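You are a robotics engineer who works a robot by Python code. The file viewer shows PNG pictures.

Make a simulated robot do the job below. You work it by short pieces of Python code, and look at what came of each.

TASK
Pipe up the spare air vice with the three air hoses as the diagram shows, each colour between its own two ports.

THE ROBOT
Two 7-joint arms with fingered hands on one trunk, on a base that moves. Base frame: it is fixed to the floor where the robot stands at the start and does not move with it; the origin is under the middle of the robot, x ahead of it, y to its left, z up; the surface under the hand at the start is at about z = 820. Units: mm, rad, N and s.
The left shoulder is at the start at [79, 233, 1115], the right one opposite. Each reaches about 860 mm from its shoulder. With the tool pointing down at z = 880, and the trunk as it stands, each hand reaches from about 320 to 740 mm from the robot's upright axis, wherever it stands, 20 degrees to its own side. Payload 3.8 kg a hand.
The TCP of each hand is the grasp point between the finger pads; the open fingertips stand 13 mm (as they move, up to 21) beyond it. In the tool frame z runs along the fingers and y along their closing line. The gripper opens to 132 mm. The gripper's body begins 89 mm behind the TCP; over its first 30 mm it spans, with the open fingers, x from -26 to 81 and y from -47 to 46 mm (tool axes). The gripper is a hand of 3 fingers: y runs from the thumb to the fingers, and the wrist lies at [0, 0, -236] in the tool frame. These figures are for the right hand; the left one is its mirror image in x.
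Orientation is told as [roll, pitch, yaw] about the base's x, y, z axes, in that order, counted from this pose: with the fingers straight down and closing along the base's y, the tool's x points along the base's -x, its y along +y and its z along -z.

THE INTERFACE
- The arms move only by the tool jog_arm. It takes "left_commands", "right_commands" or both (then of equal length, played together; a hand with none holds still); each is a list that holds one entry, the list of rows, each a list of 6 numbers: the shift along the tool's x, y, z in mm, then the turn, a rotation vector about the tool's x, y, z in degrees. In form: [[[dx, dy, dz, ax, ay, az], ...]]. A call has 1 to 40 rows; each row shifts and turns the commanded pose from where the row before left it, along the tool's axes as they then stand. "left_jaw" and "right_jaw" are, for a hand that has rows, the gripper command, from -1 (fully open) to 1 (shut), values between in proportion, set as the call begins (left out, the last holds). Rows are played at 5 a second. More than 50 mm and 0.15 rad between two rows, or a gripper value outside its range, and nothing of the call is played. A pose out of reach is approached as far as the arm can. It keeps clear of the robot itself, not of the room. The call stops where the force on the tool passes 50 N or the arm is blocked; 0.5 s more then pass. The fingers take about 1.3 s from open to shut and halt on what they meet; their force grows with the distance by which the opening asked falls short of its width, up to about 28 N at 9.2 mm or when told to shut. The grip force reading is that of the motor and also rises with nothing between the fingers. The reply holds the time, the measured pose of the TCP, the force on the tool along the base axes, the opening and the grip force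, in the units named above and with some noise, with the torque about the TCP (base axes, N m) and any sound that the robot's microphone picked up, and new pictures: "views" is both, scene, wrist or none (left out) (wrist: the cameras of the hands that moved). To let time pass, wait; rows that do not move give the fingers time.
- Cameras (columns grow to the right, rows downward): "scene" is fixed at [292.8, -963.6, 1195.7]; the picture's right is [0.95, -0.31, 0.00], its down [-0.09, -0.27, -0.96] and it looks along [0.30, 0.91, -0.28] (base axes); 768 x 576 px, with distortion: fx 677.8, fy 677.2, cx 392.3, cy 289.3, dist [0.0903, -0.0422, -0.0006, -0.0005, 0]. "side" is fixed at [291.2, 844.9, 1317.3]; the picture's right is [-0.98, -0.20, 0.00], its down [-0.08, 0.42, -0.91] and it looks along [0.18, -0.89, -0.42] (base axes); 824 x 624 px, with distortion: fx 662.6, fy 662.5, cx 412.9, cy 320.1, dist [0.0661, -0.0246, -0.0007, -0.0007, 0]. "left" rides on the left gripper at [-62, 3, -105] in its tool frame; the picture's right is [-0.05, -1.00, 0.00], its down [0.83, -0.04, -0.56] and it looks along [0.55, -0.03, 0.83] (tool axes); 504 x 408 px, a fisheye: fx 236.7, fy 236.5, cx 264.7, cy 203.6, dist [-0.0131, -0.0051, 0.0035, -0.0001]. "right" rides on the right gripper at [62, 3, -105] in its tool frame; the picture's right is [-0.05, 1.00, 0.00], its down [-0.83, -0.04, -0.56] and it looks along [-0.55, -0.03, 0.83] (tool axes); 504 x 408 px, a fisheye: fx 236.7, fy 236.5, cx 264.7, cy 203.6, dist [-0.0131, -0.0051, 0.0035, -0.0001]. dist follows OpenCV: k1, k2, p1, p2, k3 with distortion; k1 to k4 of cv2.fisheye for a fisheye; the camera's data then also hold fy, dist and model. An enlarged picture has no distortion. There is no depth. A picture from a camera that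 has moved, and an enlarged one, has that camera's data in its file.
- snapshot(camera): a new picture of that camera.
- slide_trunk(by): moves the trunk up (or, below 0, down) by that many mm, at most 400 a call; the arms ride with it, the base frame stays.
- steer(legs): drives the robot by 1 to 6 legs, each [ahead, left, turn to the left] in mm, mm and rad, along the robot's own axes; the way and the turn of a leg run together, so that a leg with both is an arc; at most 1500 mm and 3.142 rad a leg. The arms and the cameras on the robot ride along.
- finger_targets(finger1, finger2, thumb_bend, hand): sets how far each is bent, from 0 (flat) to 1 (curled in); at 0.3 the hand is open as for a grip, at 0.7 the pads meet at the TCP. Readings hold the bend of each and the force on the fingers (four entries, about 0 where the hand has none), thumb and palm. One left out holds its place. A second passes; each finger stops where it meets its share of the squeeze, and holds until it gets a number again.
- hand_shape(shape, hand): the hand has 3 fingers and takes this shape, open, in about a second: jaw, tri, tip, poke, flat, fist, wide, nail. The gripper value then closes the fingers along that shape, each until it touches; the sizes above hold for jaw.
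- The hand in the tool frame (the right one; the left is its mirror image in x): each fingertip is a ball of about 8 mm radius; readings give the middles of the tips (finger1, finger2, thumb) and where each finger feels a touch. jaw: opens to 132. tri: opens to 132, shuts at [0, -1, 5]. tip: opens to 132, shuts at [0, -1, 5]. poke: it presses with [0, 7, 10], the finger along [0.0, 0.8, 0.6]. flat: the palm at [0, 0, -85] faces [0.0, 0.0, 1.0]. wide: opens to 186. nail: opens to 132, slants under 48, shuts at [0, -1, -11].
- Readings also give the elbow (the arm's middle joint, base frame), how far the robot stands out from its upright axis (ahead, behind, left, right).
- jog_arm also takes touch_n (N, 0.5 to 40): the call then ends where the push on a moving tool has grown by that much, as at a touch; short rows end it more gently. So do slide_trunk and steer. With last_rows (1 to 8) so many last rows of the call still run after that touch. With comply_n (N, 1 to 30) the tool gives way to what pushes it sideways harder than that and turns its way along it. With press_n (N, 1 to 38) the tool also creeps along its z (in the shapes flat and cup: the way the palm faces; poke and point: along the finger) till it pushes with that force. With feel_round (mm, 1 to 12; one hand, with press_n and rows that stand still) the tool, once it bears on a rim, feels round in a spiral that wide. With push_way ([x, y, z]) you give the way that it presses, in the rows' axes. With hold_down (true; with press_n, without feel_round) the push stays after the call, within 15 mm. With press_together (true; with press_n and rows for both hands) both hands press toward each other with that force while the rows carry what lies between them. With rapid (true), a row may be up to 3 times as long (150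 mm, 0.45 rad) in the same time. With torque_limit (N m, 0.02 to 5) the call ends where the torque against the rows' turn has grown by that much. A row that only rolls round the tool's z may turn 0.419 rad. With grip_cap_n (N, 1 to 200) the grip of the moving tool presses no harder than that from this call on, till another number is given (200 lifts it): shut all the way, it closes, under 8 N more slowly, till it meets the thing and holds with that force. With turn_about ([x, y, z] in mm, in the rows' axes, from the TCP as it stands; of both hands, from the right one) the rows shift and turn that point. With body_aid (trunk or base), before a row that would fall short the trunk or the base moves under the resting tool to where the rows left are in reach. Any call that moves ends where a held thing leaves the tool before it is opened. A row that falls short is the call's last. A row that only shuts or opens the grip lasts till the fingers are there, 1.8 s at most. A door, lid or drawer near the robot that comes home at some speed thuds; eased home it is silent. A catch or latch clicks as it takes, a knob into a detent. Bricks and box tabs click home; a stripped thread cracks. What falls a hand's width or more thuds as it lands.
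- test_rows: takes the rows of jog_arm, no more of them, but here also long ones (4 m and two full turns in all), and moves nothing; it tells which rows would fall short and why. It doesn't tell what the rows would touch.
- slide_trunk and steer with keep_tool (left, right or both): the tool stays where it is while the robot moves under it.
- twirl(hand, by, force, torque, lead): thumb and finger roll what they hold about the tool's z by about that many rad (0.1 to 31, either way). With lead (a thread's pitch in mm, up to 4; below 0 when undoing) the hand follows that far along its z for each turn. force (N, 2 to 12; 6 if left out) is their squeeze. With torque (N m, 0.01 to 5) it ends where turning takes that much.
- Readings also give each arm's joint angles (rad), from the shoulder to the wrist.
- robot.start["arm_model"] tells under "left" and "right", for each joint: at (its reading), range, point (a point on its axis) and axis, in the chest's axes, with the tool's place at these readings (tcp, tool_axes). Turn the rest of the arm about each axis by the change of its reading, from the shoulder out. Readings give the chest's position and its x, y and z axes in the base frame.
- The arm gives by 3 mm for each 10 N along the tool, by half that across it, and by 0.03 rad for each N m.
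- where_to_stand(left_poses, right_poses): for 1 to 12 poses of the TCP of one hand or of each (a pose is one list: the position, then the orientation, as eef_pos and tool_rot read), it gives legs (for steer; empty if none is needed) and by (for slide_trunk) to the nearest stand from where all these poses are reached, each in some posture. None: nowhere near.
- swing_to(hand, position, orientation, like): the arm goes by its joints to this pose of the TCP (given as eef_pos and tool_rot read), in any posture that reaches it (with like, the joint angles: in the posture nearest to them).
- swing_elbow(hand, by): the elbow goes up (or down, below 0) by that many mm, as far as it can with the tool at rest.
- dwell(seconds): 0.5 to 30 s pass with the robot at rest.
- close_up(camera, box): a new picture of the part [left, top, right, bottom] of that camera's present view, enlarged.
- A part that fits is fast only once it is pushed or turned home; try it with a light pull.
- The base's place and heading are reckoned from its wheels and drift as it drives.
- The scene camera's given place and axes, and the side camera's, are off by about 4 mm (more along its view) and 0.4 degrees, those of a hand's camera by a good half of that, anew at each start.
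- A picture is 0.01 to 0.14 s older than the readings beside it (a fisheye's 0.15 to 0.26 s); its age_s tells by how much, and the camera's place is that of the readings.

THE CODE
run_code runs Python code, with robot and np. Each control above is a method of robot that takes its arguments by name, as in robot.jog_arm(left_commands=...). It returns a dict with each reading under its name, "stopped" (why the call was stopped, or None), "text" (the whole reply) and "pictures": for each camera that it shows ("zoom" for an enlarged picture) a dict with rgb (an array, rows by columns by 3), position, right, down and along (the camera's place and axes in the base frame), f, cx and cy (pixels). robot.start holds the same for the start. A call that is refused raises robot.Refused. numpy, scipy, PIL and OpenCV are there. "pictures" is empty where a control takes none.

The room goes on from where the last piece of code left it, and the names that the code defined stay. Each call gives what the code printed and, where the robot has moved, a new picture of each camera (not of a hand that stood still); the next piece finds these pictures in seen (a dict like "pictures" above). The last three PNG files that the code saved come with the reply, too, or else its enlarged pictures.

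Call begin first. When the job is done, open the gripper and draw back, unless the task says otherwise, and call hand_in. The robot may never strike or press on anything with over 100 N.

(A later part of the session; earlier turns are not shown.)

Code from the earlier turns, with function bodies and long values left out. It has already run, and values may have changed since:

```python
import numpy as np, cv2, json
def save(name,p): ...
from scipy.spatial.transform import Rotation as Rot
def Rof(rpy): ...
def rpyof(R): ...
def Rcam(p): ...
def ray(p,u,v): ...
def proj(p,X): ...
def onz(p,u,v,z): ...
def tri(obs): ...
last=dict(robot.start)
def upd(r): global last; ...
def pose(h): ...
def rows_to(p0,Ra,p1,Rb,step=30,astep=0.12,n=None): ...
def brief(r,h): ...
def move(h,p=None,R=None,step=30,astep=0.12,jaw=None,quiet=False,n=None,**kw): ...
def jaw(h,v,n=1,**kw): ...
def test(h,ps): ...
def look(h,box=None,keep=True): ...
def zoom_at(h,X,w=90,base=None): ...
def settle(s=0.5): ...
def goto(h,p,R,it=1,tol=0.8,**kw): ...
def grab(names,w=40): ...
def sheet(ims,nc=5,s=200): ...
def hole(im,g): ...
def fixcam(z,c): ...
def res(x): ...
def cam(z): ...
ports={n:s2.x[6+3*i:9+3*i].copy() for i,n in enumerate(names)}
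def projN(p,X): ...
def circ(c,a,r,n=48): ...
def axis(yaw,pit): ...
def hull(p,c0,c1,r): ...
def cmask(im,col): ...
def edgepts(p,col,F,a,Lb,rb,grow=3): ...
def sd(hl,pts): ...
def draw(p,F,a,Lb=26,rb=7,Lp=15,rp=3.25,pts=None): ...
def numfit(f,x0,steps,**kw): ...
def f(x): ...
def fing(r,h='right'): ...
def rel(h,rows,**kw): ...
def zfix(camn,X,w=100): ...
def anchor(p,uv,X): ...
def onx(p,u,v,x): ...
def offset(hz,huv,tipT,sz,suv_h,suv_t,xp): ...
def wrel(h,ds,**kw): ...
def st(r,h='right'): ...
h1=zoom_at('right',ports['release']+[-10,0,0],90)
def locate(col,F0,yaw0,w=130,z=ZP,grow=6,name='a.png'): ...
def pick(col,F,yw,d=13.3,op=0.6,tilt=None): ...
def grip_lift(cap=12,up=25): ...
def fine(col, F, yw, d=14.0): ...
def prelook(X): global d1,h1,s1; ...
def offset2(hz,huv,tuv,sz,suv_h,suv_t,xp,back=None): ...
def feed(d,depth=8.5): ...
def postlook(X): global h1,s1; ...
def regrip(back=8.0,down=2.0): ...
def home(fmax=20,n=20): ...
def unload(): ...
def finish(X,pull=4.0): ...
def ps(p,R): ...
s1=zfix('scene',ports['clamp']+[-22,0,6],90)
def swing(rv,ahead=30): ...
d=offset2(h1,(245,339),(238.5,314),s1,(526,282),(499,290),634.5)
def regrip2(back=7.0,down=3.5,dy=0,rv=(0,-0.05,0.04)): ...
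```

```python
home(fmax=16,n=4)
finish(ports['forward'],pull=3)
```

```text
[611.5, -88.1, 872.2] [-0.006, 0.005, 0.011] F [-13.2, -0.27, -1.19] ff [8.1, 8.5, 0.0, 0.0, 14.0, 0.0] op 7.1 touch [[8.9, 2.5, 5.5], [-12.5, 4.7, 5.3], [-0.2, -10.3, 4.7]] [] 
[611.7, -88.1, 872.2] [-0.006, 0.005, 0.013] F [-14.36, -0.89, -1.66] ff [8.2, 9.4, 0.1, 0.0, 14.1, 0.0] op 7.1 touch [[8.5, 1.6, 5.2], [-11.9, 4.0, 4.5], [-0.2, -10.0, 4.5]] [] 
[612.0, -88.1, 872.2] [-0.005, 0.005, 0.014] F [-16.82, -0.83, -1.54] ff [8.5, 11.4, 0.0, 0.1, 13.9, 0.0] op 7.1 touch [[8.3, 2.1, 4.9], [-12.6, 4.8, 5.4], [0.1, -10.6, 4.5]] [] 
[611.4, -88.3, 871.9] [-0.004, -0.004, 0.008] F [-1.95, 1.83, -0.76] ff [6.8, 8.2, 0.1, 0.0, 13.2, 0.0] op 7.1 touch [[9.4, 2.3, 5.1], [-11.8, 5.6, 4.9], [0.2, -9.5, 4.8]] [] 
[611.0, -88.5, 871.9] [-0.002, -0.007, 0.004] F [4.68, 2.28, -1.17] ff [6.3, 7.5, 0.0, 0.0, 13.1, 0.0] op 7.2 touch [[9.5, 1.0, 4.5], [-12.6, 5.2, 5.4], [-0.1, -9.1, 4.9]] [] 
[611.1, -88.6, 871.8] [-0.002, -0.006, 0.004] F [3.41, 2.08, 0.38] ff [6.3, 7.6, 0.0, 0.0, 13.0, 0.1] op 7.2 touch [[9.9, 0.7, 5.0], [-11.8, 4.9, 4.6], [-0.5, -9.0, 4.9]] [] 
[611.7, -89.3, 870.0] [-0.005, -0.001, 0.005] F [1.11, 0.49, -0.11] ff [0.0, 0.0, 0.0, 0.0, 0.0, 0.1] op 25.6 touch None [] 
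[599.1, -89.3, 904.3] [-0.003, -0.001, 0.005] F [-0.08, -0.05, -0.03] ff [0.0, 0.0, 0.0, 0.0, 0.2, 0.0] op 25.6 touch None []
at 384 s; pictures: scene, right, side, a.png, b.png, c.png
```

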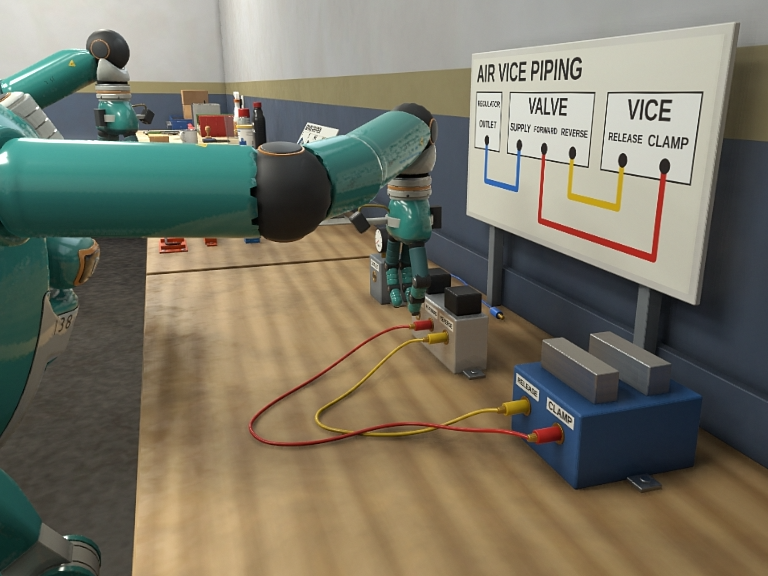

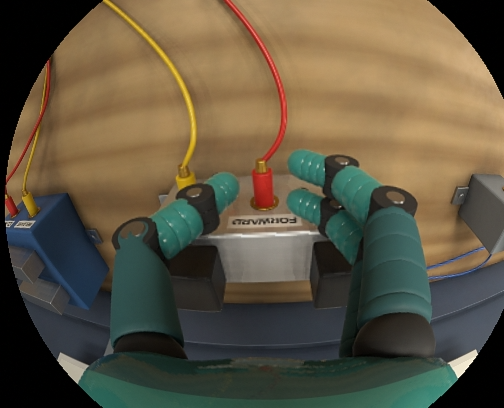

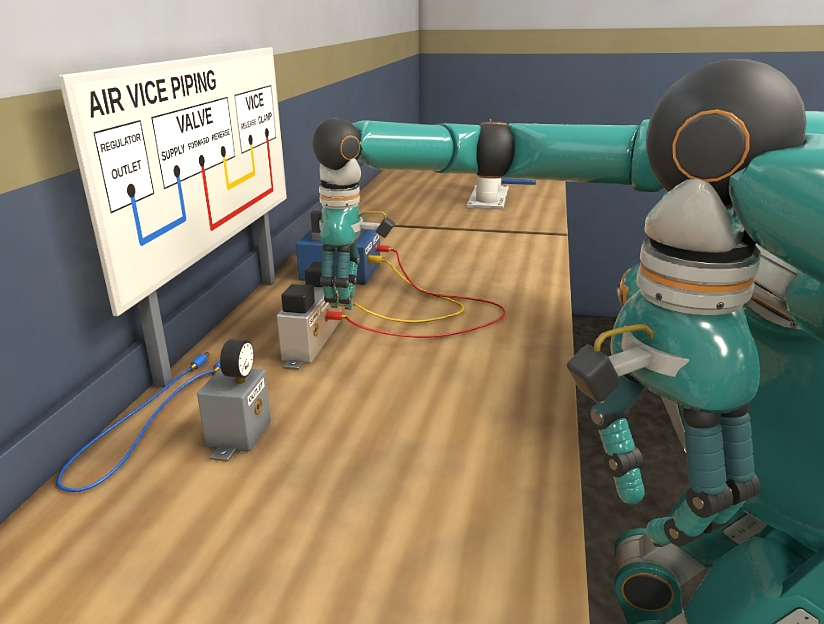

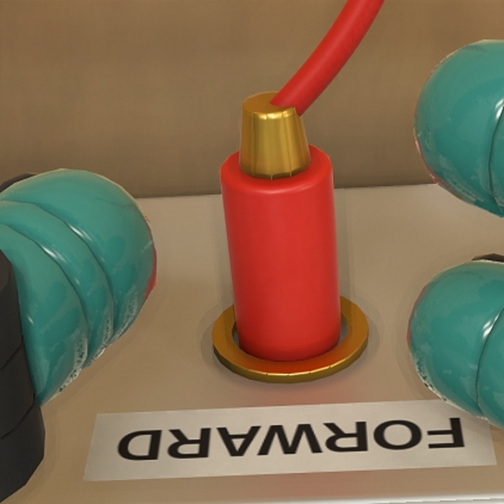

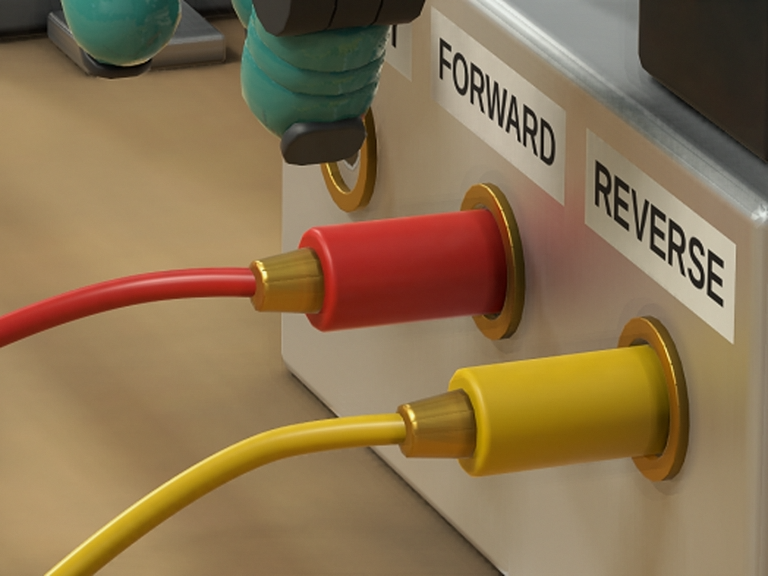

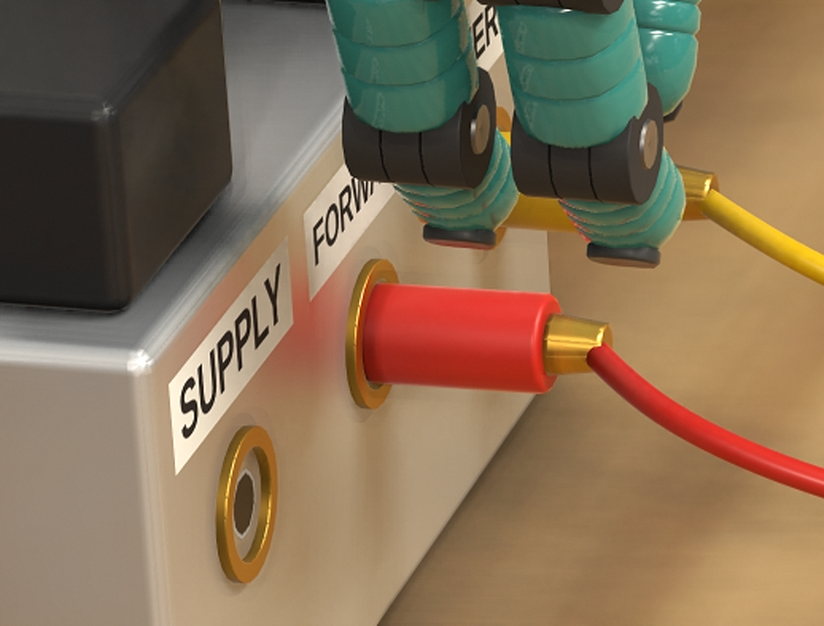

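```python
goto('right',[520,-120,990],Rof([0,0,0]),it=0)
r=upd(robot.steer(legs=[[0,225,0]])); print(r['robot x, y, heading'])
for f,t in [(0.6,0.8),(0.6,0.9),(0.6,1.0),(0.5,1.0)]:
    r=upd(robot.finger_targets(finger1=f,finger2=f,thumb_bend=t,hand='right')); print(f,t,r['right_fingertips'],r['right_bend'],r['right_finger forces'])
save('b.png',zfix('side',pose('right')[0]+[0,0,30],200))
r=jaw('right',-0.2,n=3,grip_cap_n=12)
r=goto('right',[600,70,960],Rof([0,-0.35,0]),it=0)
v1=zoom_at('right',[775,60,822],170); save('a.png',v1)
```

```text
right t 385.9 pos [516.6, -117.4, 989.1] rot [-0.003, -0.002, -0.004] F [-0.8, -0.6, 0.8] open 25.6 gf 0.0 stop None
[-2.6, 230.2, -0.004]
0.6 0.8 [[11.3, 24.1, 4.7], [-12.5, 24.9, 5.4], [0.2, 6.7, -4.8]] [0.6, 0.6, 0.8] [0.1, 0.0, 0.1, 0.0, 0.0, 0.0]
0.6 0.9 [[11.3, 24.1, 4.7], [-12.5, 24.9, 5.4], [0.0, 16.7, -17.9]] [0.6, 0.6, 0.92] [0.0, 0.0, 0.0, 0.0, 0.1, 0.0]
0.6 1.0 [[11.3, 24.1, 4.7], [-12.5, 24.9, 5.4], [-0.7, 26.1, -32.8]] [0.6, 0.6, 1.0] [0.0, 0.0, 0.0, 0.0, 0.0, 0.0]
0.5 1.0 [[11.3, 41.2, 4.9], [-12.4, 41.2, 5.4], [0.5, 26.5, -38.2]] [0.5, 0.5, 1.0] [0.0, 0.1, 0.0, 0.0, 0.0, 0.1]
right t 396.7 pos [597.3, 69.3, 960.9] rot [-0.002, -0.346, 0.004] F [-0.9, -0.3, -0.7] open 77.3 gf 0.0 stop None
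at 397 s; pictures: scene, right, left, side, b.png, a.png
```

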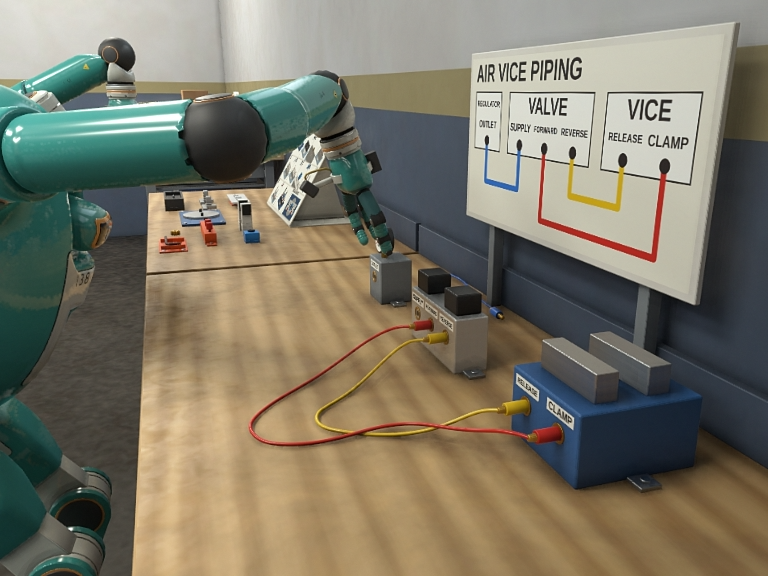

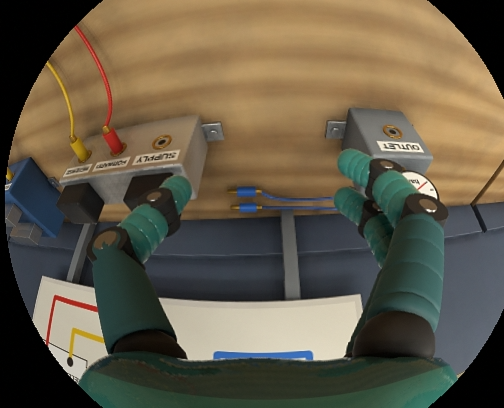

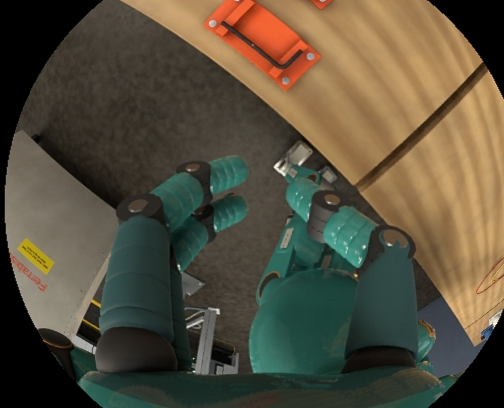

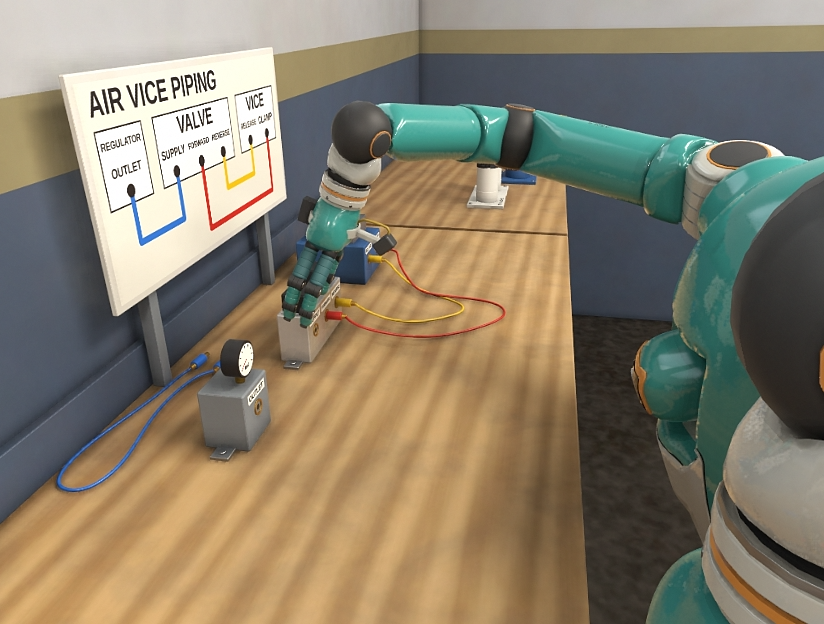

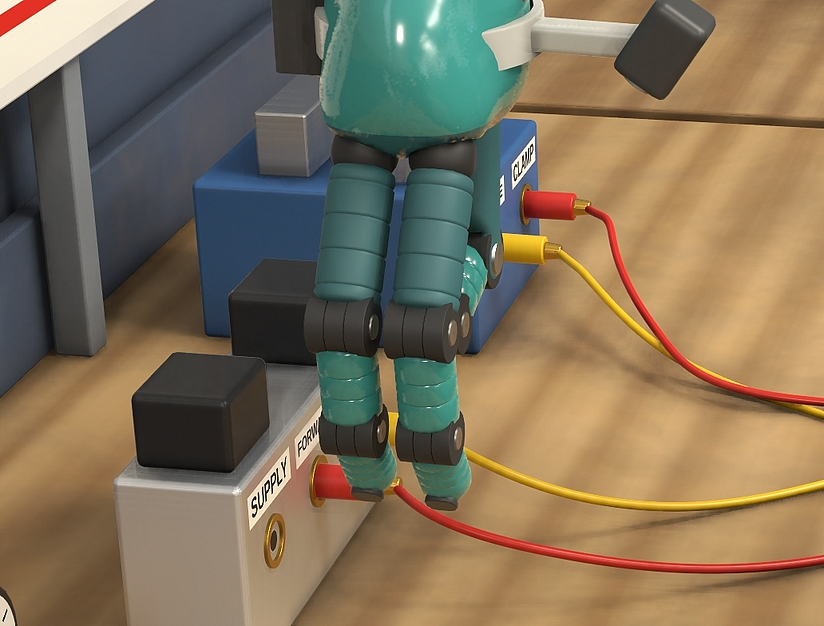

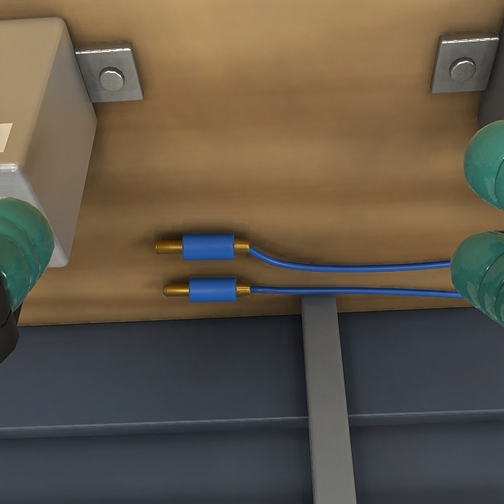

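```python
vc=cam(v1)
for n,uv in dict(b2front=(184,247),b2back=(234,246),b2tip=(156,247),b1front=(189,291),b1back=(236,290),b1tip=(164,291)).items(): print(n,onz(vc,*uv,822.1))
for n,uv in dict(wallL=(30,325),wallR=(440,308),legL=(302,298),legR=(336,297),tabV1=(143,100),tabV2=(131,44),tabR1=(433,92),tabR2=(440,36),valveback=(98,115)).items(): print(n,onz(vc,*uv,815.5))
w=look('right'); wc=cam(w)
print('board lower edge',[onz(wc,u,v,968) for u,v in [(200,300),(290,300),(360,295)]])
print('outlet',onz(wc,392,132,861.9),'supply',onz(wc,162.5,142,861.9))
Rt=lambda t,yaw=-1.571: Rot.from_rotvec([0,-t,0]).as_matrix()@Rof([0,0,yaw])
for t in (0.35,0.42,0.5): print(t,test('right',[([560,70,990],Rt(t)),([700,50,900],Rt(t)),([780,35,825],Rt(t))]).split('\n')[0][:150])
```

```text
b2front [760.19  24.95 822.1 ]
b2back [761.07  51.04 822.1 ]
b2tip [759.24  10.42 822.1 ]
b1front [799.27  22.34 822.1 ]
b1back [800.11  49.15 822.1 ]
b1tip [798.31   8.15 822.1 ]
wallL [837.86 -83.74 815.5 ]
wallR [836.45 172.27 815.5 ]
legL [819.98  87.26 815.5 ]
legR [820.32 107.6  815.5 ]
tabV1 [671.65  19.78 815.5 ]
tabV2 [645.4   20.15 815.5 ]
tabR1 [674.75 140.73 815.5 ]
tabR2 [648.8  139.02 815.5 ]
valveback [678.23  -0.85 815.5 ]
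board lower edge [array([797.71, -24.16, 968.  ]), array([797.93,  90.86, 968.  ]), array([807.98, 186.29, 968.  ])]
outlet [628.62 194.57 861.9 ] supply [630.96 -30.84 861.9 ]
0.35 every row is in reach
0.42 every row is in reach
0.5 every row is in reach
at 397 s; pictures: scene, side
```

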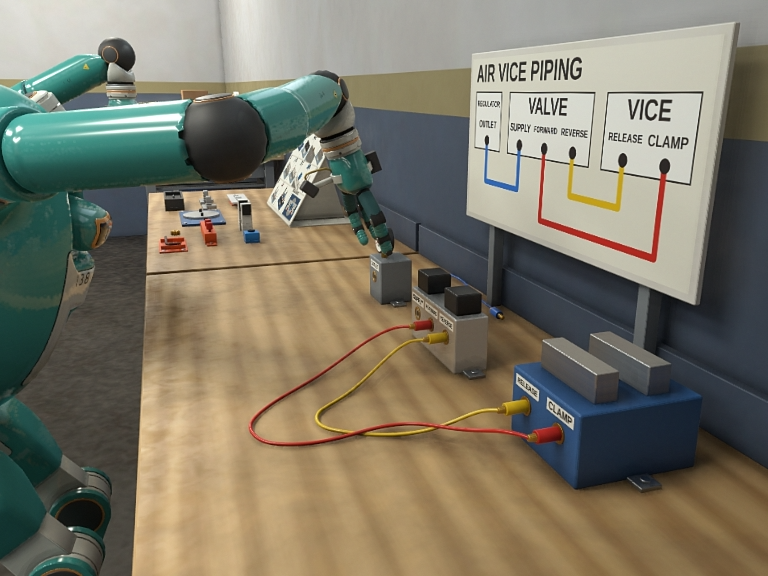

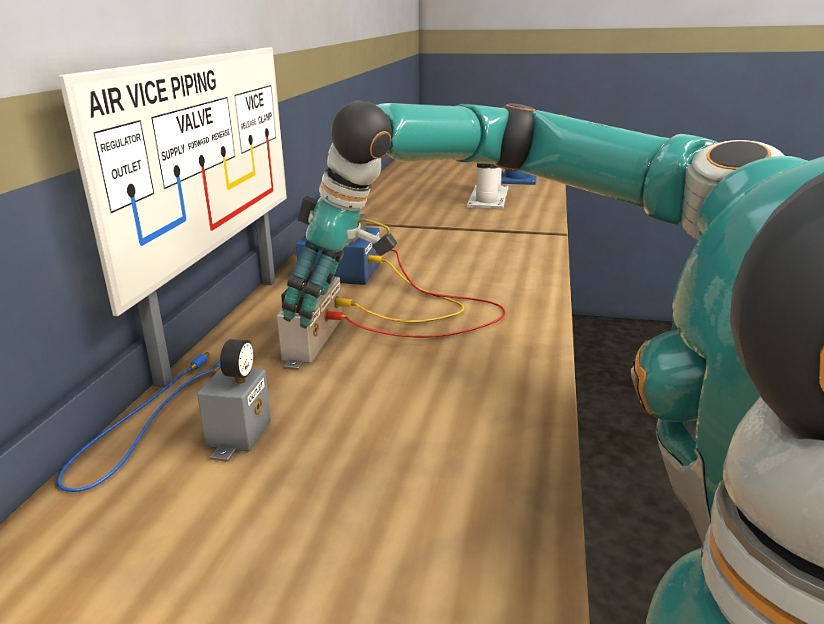

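```python
goto('right',[520,80,960],Rt(0.4,-0.8),it=0)
goto('right',[530,80,860],Rt(0.4),it=0)
def ft(f,t): 
    r=upd(robot.finger_targets(finger1=f,finger2=f,thumb_bend=t,hand='right')); p0,Ra=pose('right')
    print('tips',r['right_fingertips'],'world',np.array([p0+Ra@q for q in r['right_fingertips']]).round(1).tolist(),r['right_bend'],r['right_finger forces'],r.get('right_touch'),r['stopped']); return r
ft(0.52,0.8)
r=wrel('right',[[0,0,-5]]*4+[[0,0,-1]]*25,touch_n=2.5); st(r)
r=wrel('right',[[0,0,-0.5]]+[[0,0,0]]*3); st(r)
p0,Ra=pose('right'); print(np.array([p0+Ra@q for q in r['right_fingertips']]))
save('a.png',zfix('scene',p0+[0,0,25],100)); save('b.png',zfix('side',p0+[0,0,25],130))
```

```text
right t 399.1 pos [521.2, 80.9, 958.3] rot [0.297, -0.274, -0.844] F [0.6, -0.5, -0.3] open 77.3 gf 0.1 stop None
right t 401.4 pos [529.7, 79.9, 860.1] rot [0.398, 0.001, -1.57] F [-0.3, 0.2, 0.7] open 77.3 gf 0.1 stop None
tips [[12.2, 38.4, 5.7], [-11.6, 37.6, 4.9], [-0.1, -13.8, 1.1]] world [[567.4, 91.9, 869.8], [566.4, 68.1, 870.2], [517.5, 79.6, 853.8]] [0.52, 0.52, 0.64] [0.1, 0.0, 0.1, 0.0, 0.0, 0.1] None None
[530.8, 81.8, 823.5] [0.401, 0.002, -1.57] F [2.1, -1.0, 6.3] ff [0.0, 0.0, 0.0, 0.0, 6.7, 0.0] op 18.7 touch [None, None, [-0.4, -15.4, -4.1]] [] stopped in row 29 (right hand): the force on the tool changed by as much as was asked; the commanded pose now lies on the row's line, as far along as the tool got
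[530.1, 80.8, 818.7] [0.4, 0.004, -1.572] F [1.69, -0.32, 4.87] ff [0.1, 0.1, 0.0, 0.0, 1.6, 0.0] op 22.9 touch [None, None, [-0.2, -17.0, -7.7]] [] 
[[567.7   92.92 828.45]
 [566.63  69.12 828.78]
 [532.89  79.84 833.66]]
at 410 s; pictures: scene, right, side, a.png, b.png
```

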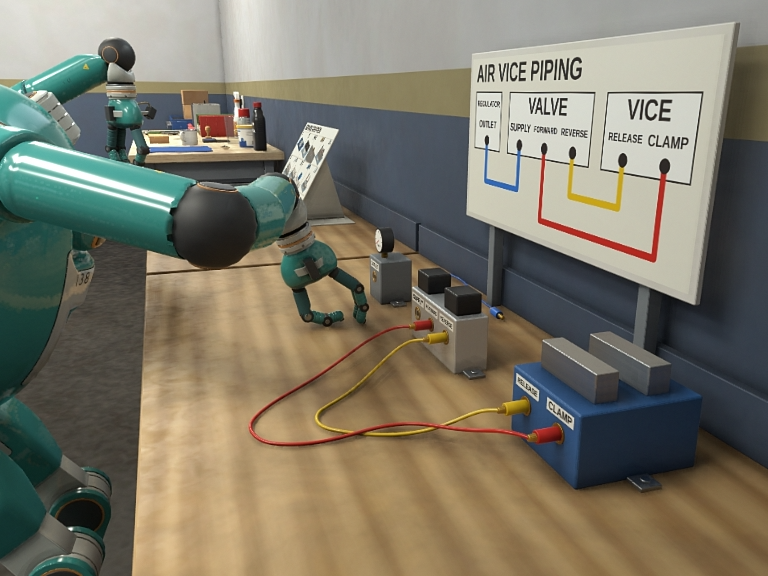

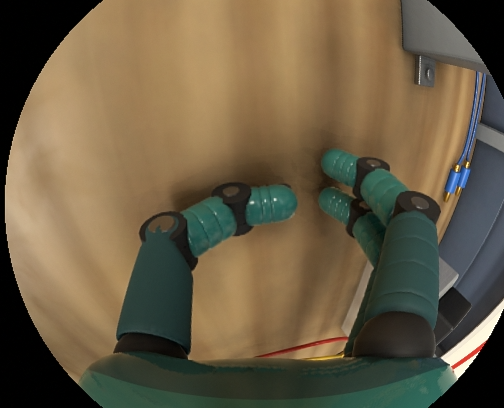

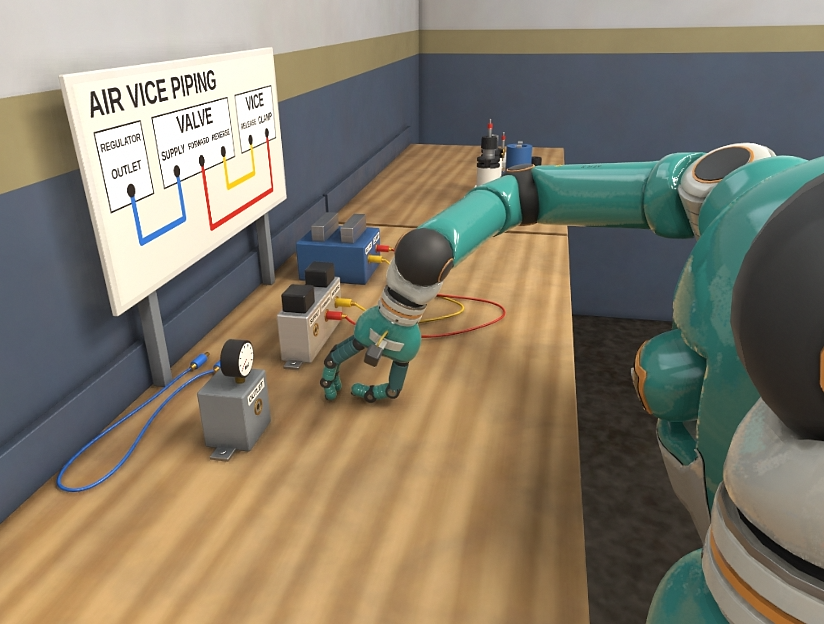

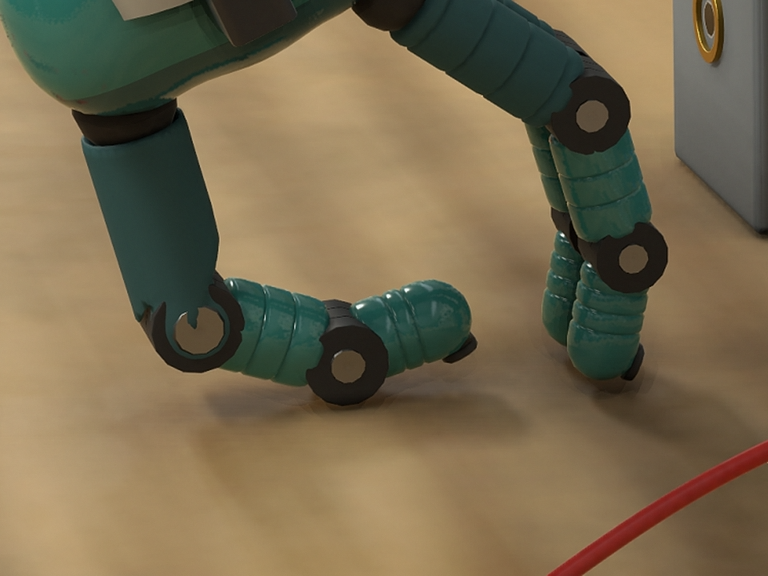

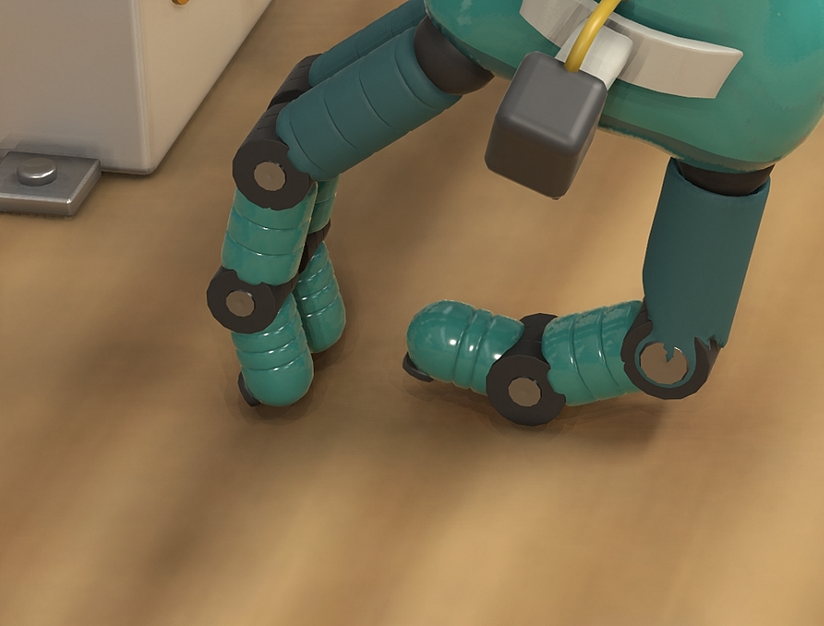

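```python
r=wrel('right',[[0,0,10]]*3+[[0,0,0]]*2)
goto('right',[530,80,850],Rt(0.33),it=0)
ft(0.55,0.77); settle(1.0); ft(0.55,0.77)
r=wrel('right',[[0,0,-5]]*3+[[0,0,-1]]*16,touch_n=2.0); st(r)
r=wrel('right',[[0,0,0]]*3); st(r)
p0,Ra=pose('right'); print(r['right_fingertips'],np.array([p0+Ra@q for q in r['right_fingertips']]))
save('a.png',zfix('scene',p0+[0,0,25],100)); save('b.png',zfix('side',p0+[0,0,25],130))
```

```text
right t 412.7 pos [530.3, 80.5, 849.7] rot [0.332, 0.0, -1.571] F [-0.5, 0.1, -1.0] open 21.4 gf 0.1 stop None
tips [[11.1, 33.3, 5.9], [-12.1, 33.0, 5.5], [-0.3, 7.4, -14.6]] world [[563.7, 91.5, 854.9], [563.3, 68.3, 855.2], [532.5, 80.1, 865.8]] [0.55, 0.55, 0.77] [0.0, 0.1, 0.1, 0.1, 0.0, 0.0] None None
tips [[11.1, 33.3, 5.9], [-12.1, 33.0, 5.5], [0.3, 8.9, -14.5]] world [[563.7, 91.5, 854.9], [563.3, 68.3, 855.2], [534.0, 80.7, 866.2]] [0.55, 0.55, 0.79] [0.1, 0.0, 0.1, 0.0, 0.0, 0.0] None None
[530.6, 81.0, 822.5] [0.337, -0.002, -1.571] F [-0.3, 0.4, 1.2] ff [0.6, 1.1, 0.1, 0.0, 0.0, 0.1] op 18.6 touch [[11.3, 33.5, 14.9], [-11.6, 33.6, 15.3], None] [] stopped in row 19 (right hand): the force on the tool changed by as much as was asked; the commanded pose now lies on the row's line, as far along as the tool got
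[529.7, 80.0, 823.6] [0.331, -0.001, -1.57] F [0.0, 0.3, 1.34] ff [0.2, 0.0, 0.0, 0.1, 0.0, 0.0] op 18.1 touch None [] stopped in row 2 (right hand): the held thing left the tool; the commanded pose is now the measured one
[[12.0, 32.7, 4.6], [-12.5, 33.6, 5.0], [0.0, 8.1, -12.6]] [[562.11  92.03 829.86]
 [563.11  67.53 829.8 ]
 [533.27  80.02 838.15]]
at 421 s; pictures: scene, right, side, a.png, b.png
```

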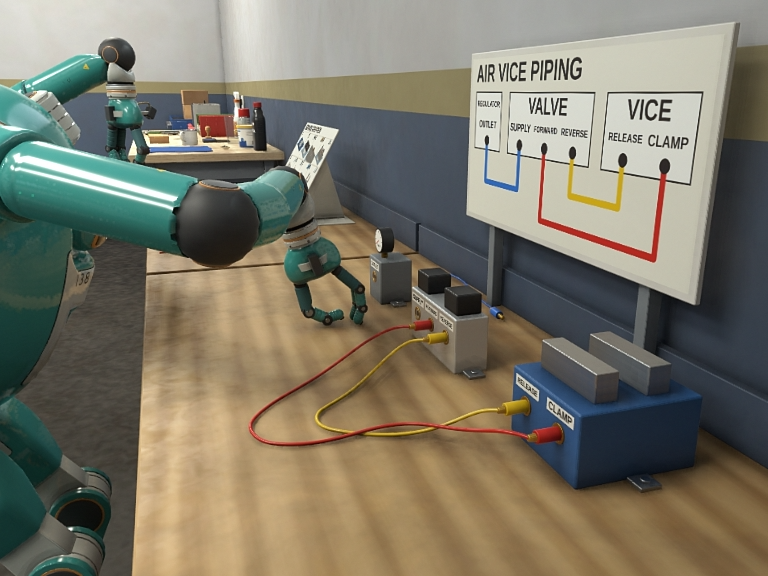

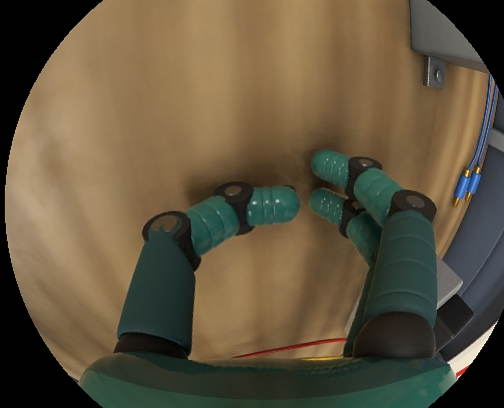

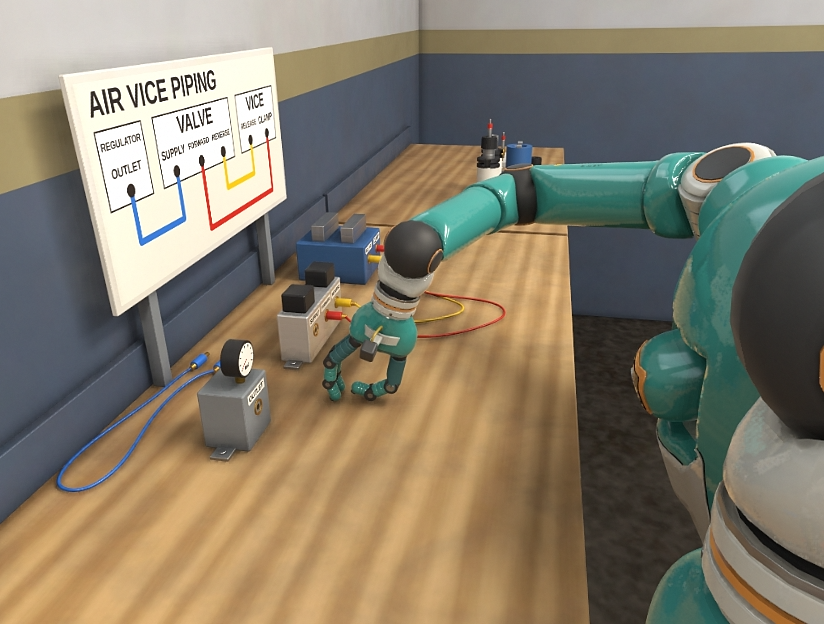

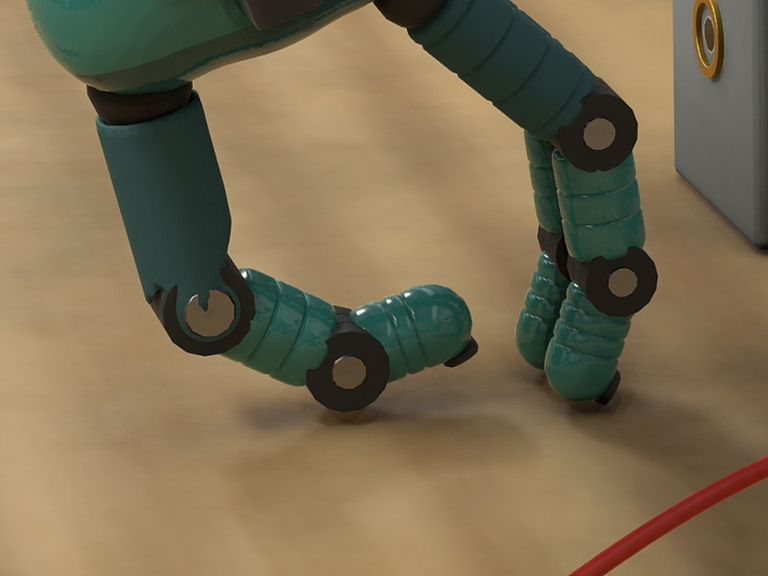

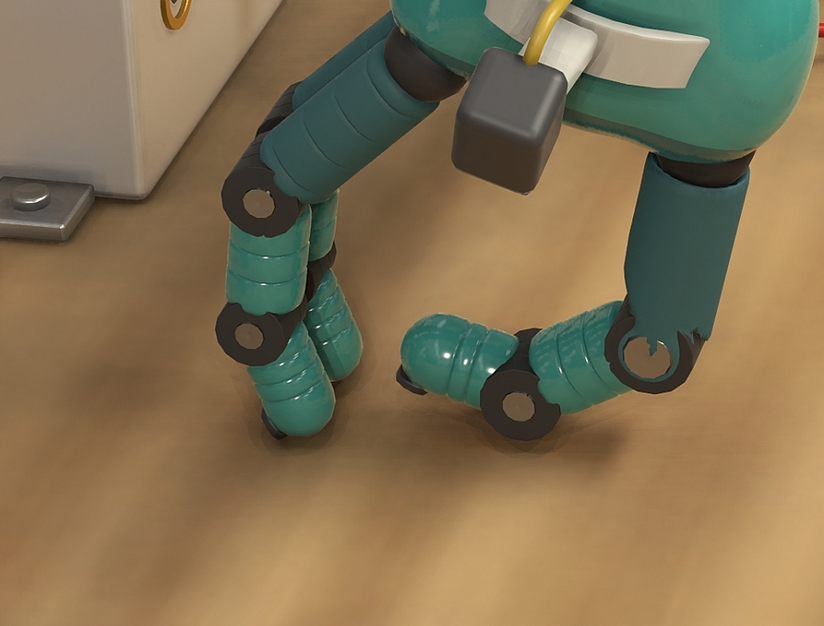

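```python
r=wrel('right',[[0,0,10]]*3+[[0,0,0]]*2)
r=upd(robot.hand_shape(shape='jaw',hand='right')); r=jaw('right',0.5,n=4); print(r['right_fingertips'],r['right_bend'])
for t in (0.66,0.7,0.73,0.75,0.77,0.79):
    ft(0.55,t); r=settle(0.6); print('   ',r['right_fingertips'][2],r['right_bend'])
save('b.png',zfix('side',pose('right')[0]+[0,0,25],130))
```

```text
[[12.0, 24.3, 5.3], [-11.6, 24.0, 5.0], [-0.3, -24.4, 4.2]] [0.6, 0.6, 0.6]
tips [[11.5, 32.1, 4.5], [-12.5, 31.8, 4.5], [0.0, -16.3, 4.1]] world [[564.1, 91.1, 859.6], [563.9, 67.1, 859.5], [518.2, 79.5, 844.2]] [0.55, 0.55, 0.66] [0.0, 0.0, 0.0, 0.0, 0.0, 0.0] None None
    [0.0, -16.3, 4.1] [0.55, 0.55, 0.66]
tips [[11.5, 32.1, 4.5], [-12.5, 31.8, 4.5], [0.4, -9.1, 4.1]] world [[564.1, 91.1, 859.6], [563.9, 67.1, 859.5], [525.0, 79.9, 846.6]] [0.55, 0.55, 0.7] [0.0, 0.0, 0.0, 0.0, 0.0, 0.1] None None
    [0.4, -9.1, 4.1] [0.55, 0.55, 0.7]
tips [[11.5, 32.1, 4.5], [-12.5, 31.8, 4.5], [-0.1, -4.1, 0.4]] world [[564.1, 91.1, 859.6], [563.9, 67.1, 859.5], [528.6, 79.4, 851.7]] [0.55, 0.55, 0.73] [0.0, 0.0, 0.0, 0.0, 0.0, 0.1] None None
    [-0.1, -4.1, 0.4] [0.55, 0.55, 0.73]
tips [[11.5, 32.1, 4.5], [-12.5, 31.8, 4.5], [-0.2, 0.3, -1.3]] world [[564.1, 91.1, 859.6], [563.9, 67.1, 859.5], [532.2, 79.3, 854.7]] [0.55, 0.55, 0.75] [0.0, 0.1, 0.0, 0.0, 0.1, 0.0] None None
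    [0.1, -0.3, 0.4] [0.55, 0.55, 0.75]
tips [[11.5, 32.1, 4.5], [-12.5, 31.8, 4.5], [0.2, 1.7, -2.4]] world [[564.1, 91.1, 859.6], [563.9, 67.1, 859.5], [533.1, 79.7, 856.2]] [0.55, 0.55, 0.77] [0.0, 0.0, 0.1, 0.0, 0.1, 0.0] None None
    [0.2, 1.7, -2.4] [0.55, 0.55, 0.77]
tips [[11.5, 32.1, 4.5], [-12.5, 31.8, 4.5], [0.6, 4.9, -4.4]] world [[564.1, 91.1, 859.6], [563.9, 67.1, 859.5], [535.5, 80.1, 859.2]] [0.55, 0.55, 0.79] [0.1, 0.1, 0.0, 0.0, 0.0, 0.0] None None
    [0.6, 4.9, -4.4] [0.55, 0.55, 0.79]
at 435 s; pictures: scene, right, side, b.png
```

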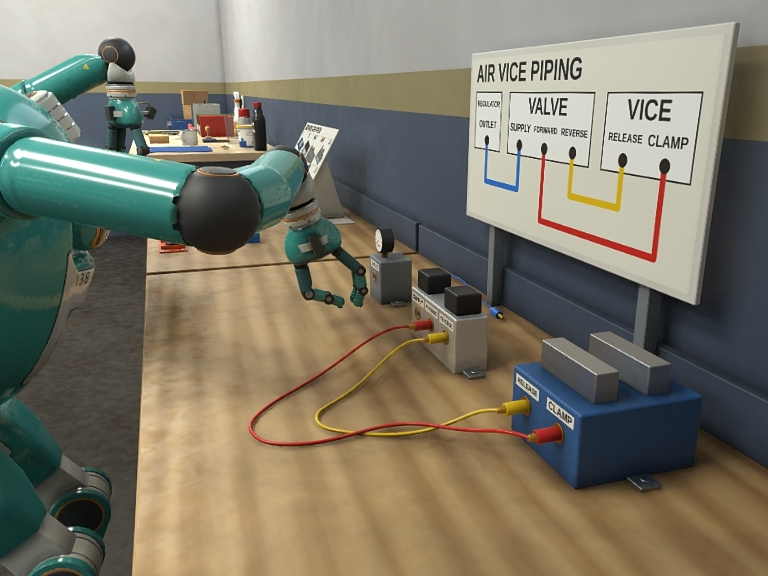

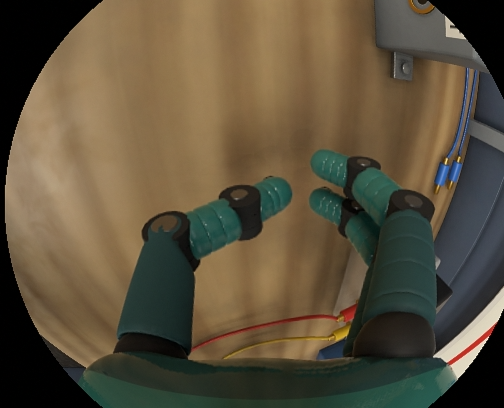

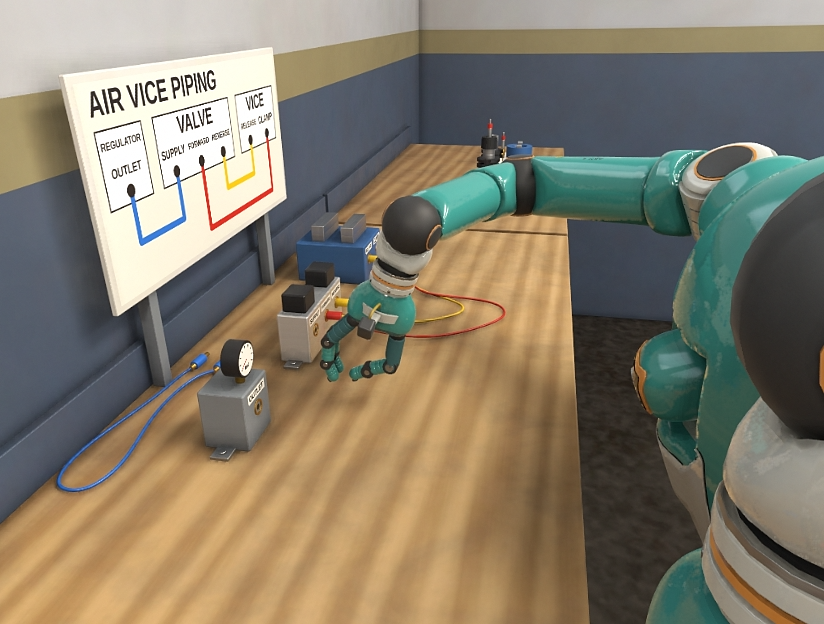

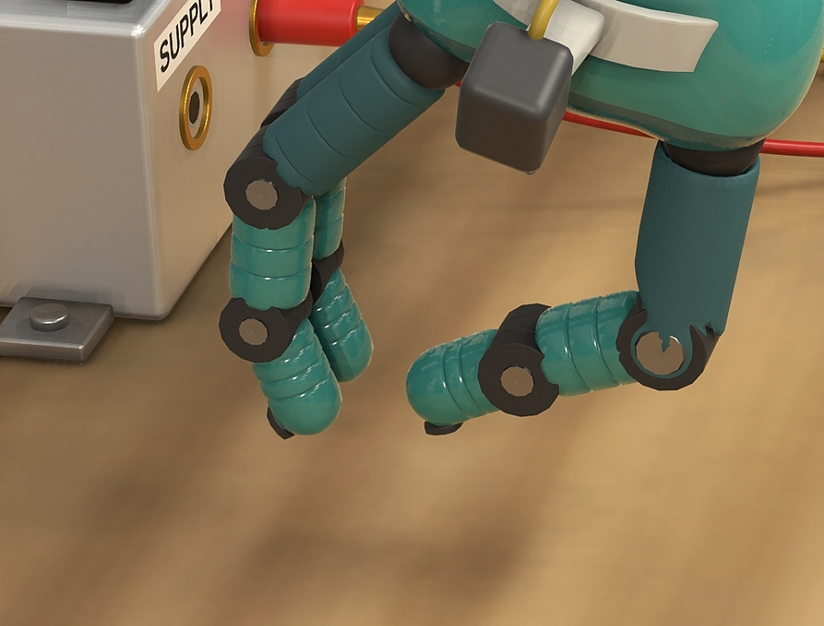

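```python
ft(0.5,0.785)
goto('right',[560,58,885],Rt(0.33),it=0)
r=move('right',[730,45,870],Rt(0.33),step=12,touch_n=5); settle()
F2,yw2=locate('b',[760.2,25],-1.59,w=130,grow=8)
save('b.png',zfix('side',pose('right')[0]+[20,0,10],170))
```

```text
tips [[12.0, 39.5, 4.9], [-11.6, 40.5, 4.8], [0.6, 4.1, -3.1]] world [[571.2, 91.6, 861.5], [572.2, 68.0, 862.0], [535.2, 80.1, 857.6]] [0.5, 0.5, 0.78] [0.0, 0.0, 0.1, 0.0, 0.0, 0.0] None None
right t 437.4 pos [559.4, 57.1, 884.1] rot [0.331, 0.0, -1.57] F [1.2, 0.8, 0.7] open 23.9 gf 0.1 stop None
right t 444.8 pos [729.6, 46.6, 872.3] rot [0.331, 0.0, -1.57] F [0.1, 0.5, 0.4] open 23.9 gf 0.0 stop None
plug [761.3   25.14 822.1 ] yaw -1.641 res 1.5992510556105246
at 445 s; pictures: scene, right, side, a.png, b.png
```

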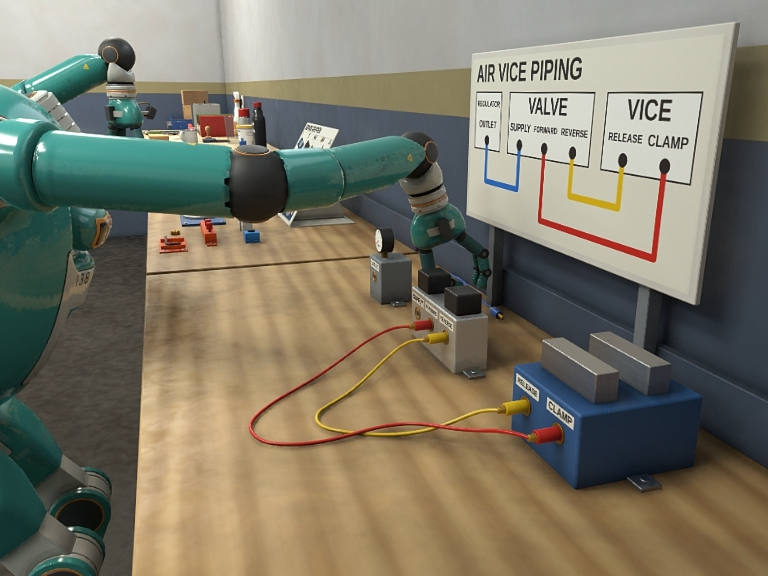

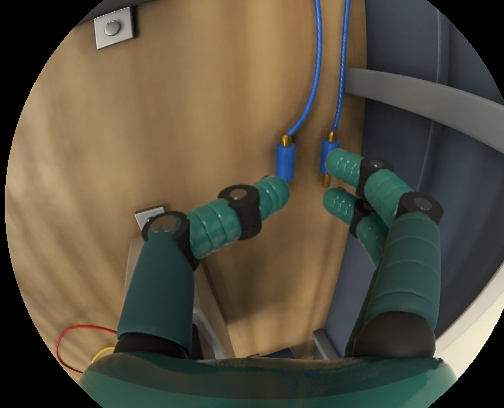

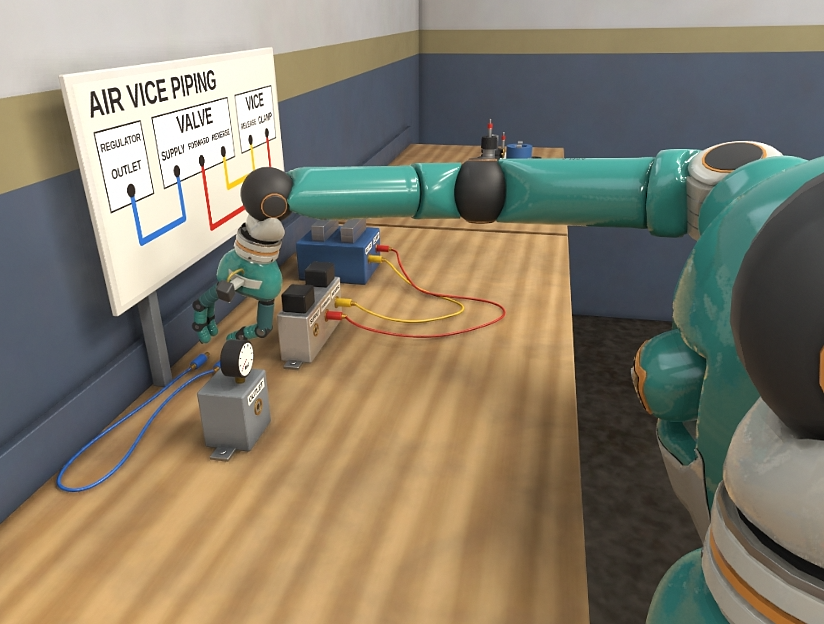

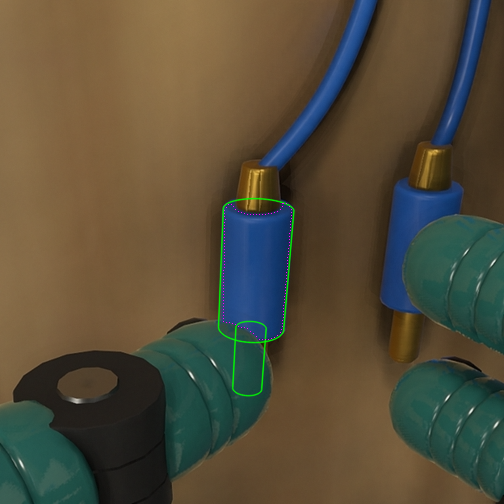

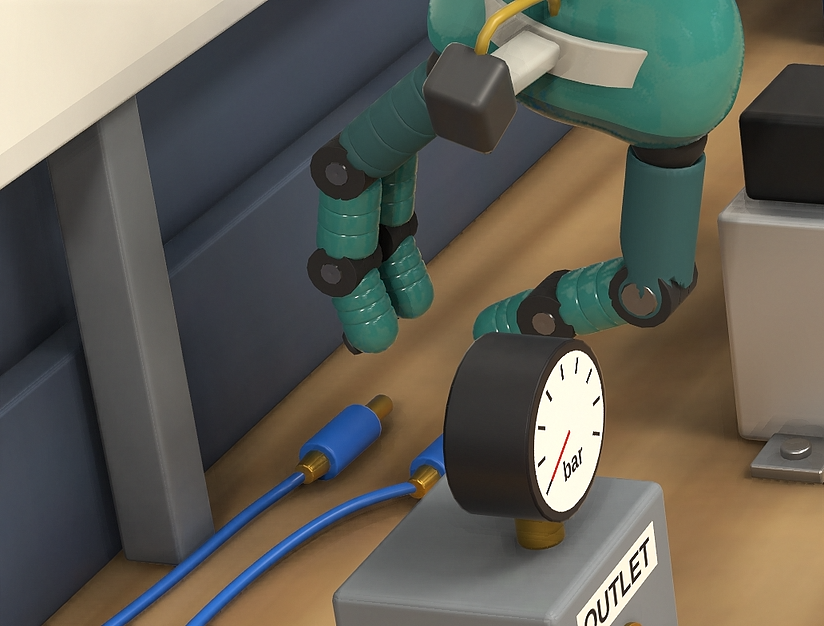

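```python
goto('right',[739,38.5,843],Rt(0.33,-1.6),it=1,tol=1.5,step=10)
F2,yw2=locate('b',F2,yw2,w=130,grow=5)
p0,Ra=pose('right'); print(np.array([p0+Ra@q for q in last['right_fingertips']]))
r=wrel('right',[[0,0,-2]]*5+[[0,0,-1]]*11,touch_n=2.2); st(r)
r=wrel('right',[[0,0,0]]*3); st(r)
p0,Ra=pose('right'); print(np.array([p0+Ra@q for q in last['right_fingertips']]))
save('b.png',zoom_at('right',[761,38,822],130))
```

```text
right t 448.0 pos [738.4, 37.8, 842.8] rot [0.325, 0.012, -1.605] F [0.4, -0.7, 1.0] open 23.9 gf 0.1 stop None
plug [761.8   22.93 822.1 ] yaw -1.644 res 1.596052690591481
[[777.78  48.36 850.91]
 [777.96  24.14 851.07]
 [741.31  38.25 847.05]]
[740.9, 40.3, 825.8] [0.328, 0.01, -1.606] F [1.3, -0.1, 3.5] ff [0.1, 0.0, 0.0, 0.1, 3.6, 0.0] op 24.7 touch [None, None, [-3.8, 3.8, 7.7]] [] stopped in row 16 (right hand): the force on the tool changed by as much as was asked; the commanded pose now lies on the row's line, as far along as the tool got
[739.8, 40.4, 827.0] [0.328, 0.01, -1.606] F [0.47, -0.27, 3.92] ff [0.0, 0.0, 0.0, 0.0, 4.9, 0.0] op 24.1 touch [None, None, [-3.7, 3.2, 7.8]] [] 
[[779.17  50.94 835.21]
 [779.32  26.72 835.41]
 [743.33  40.54 830.63]]
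at 453 s; pictures: scene, right, side, a.png, b.png
```

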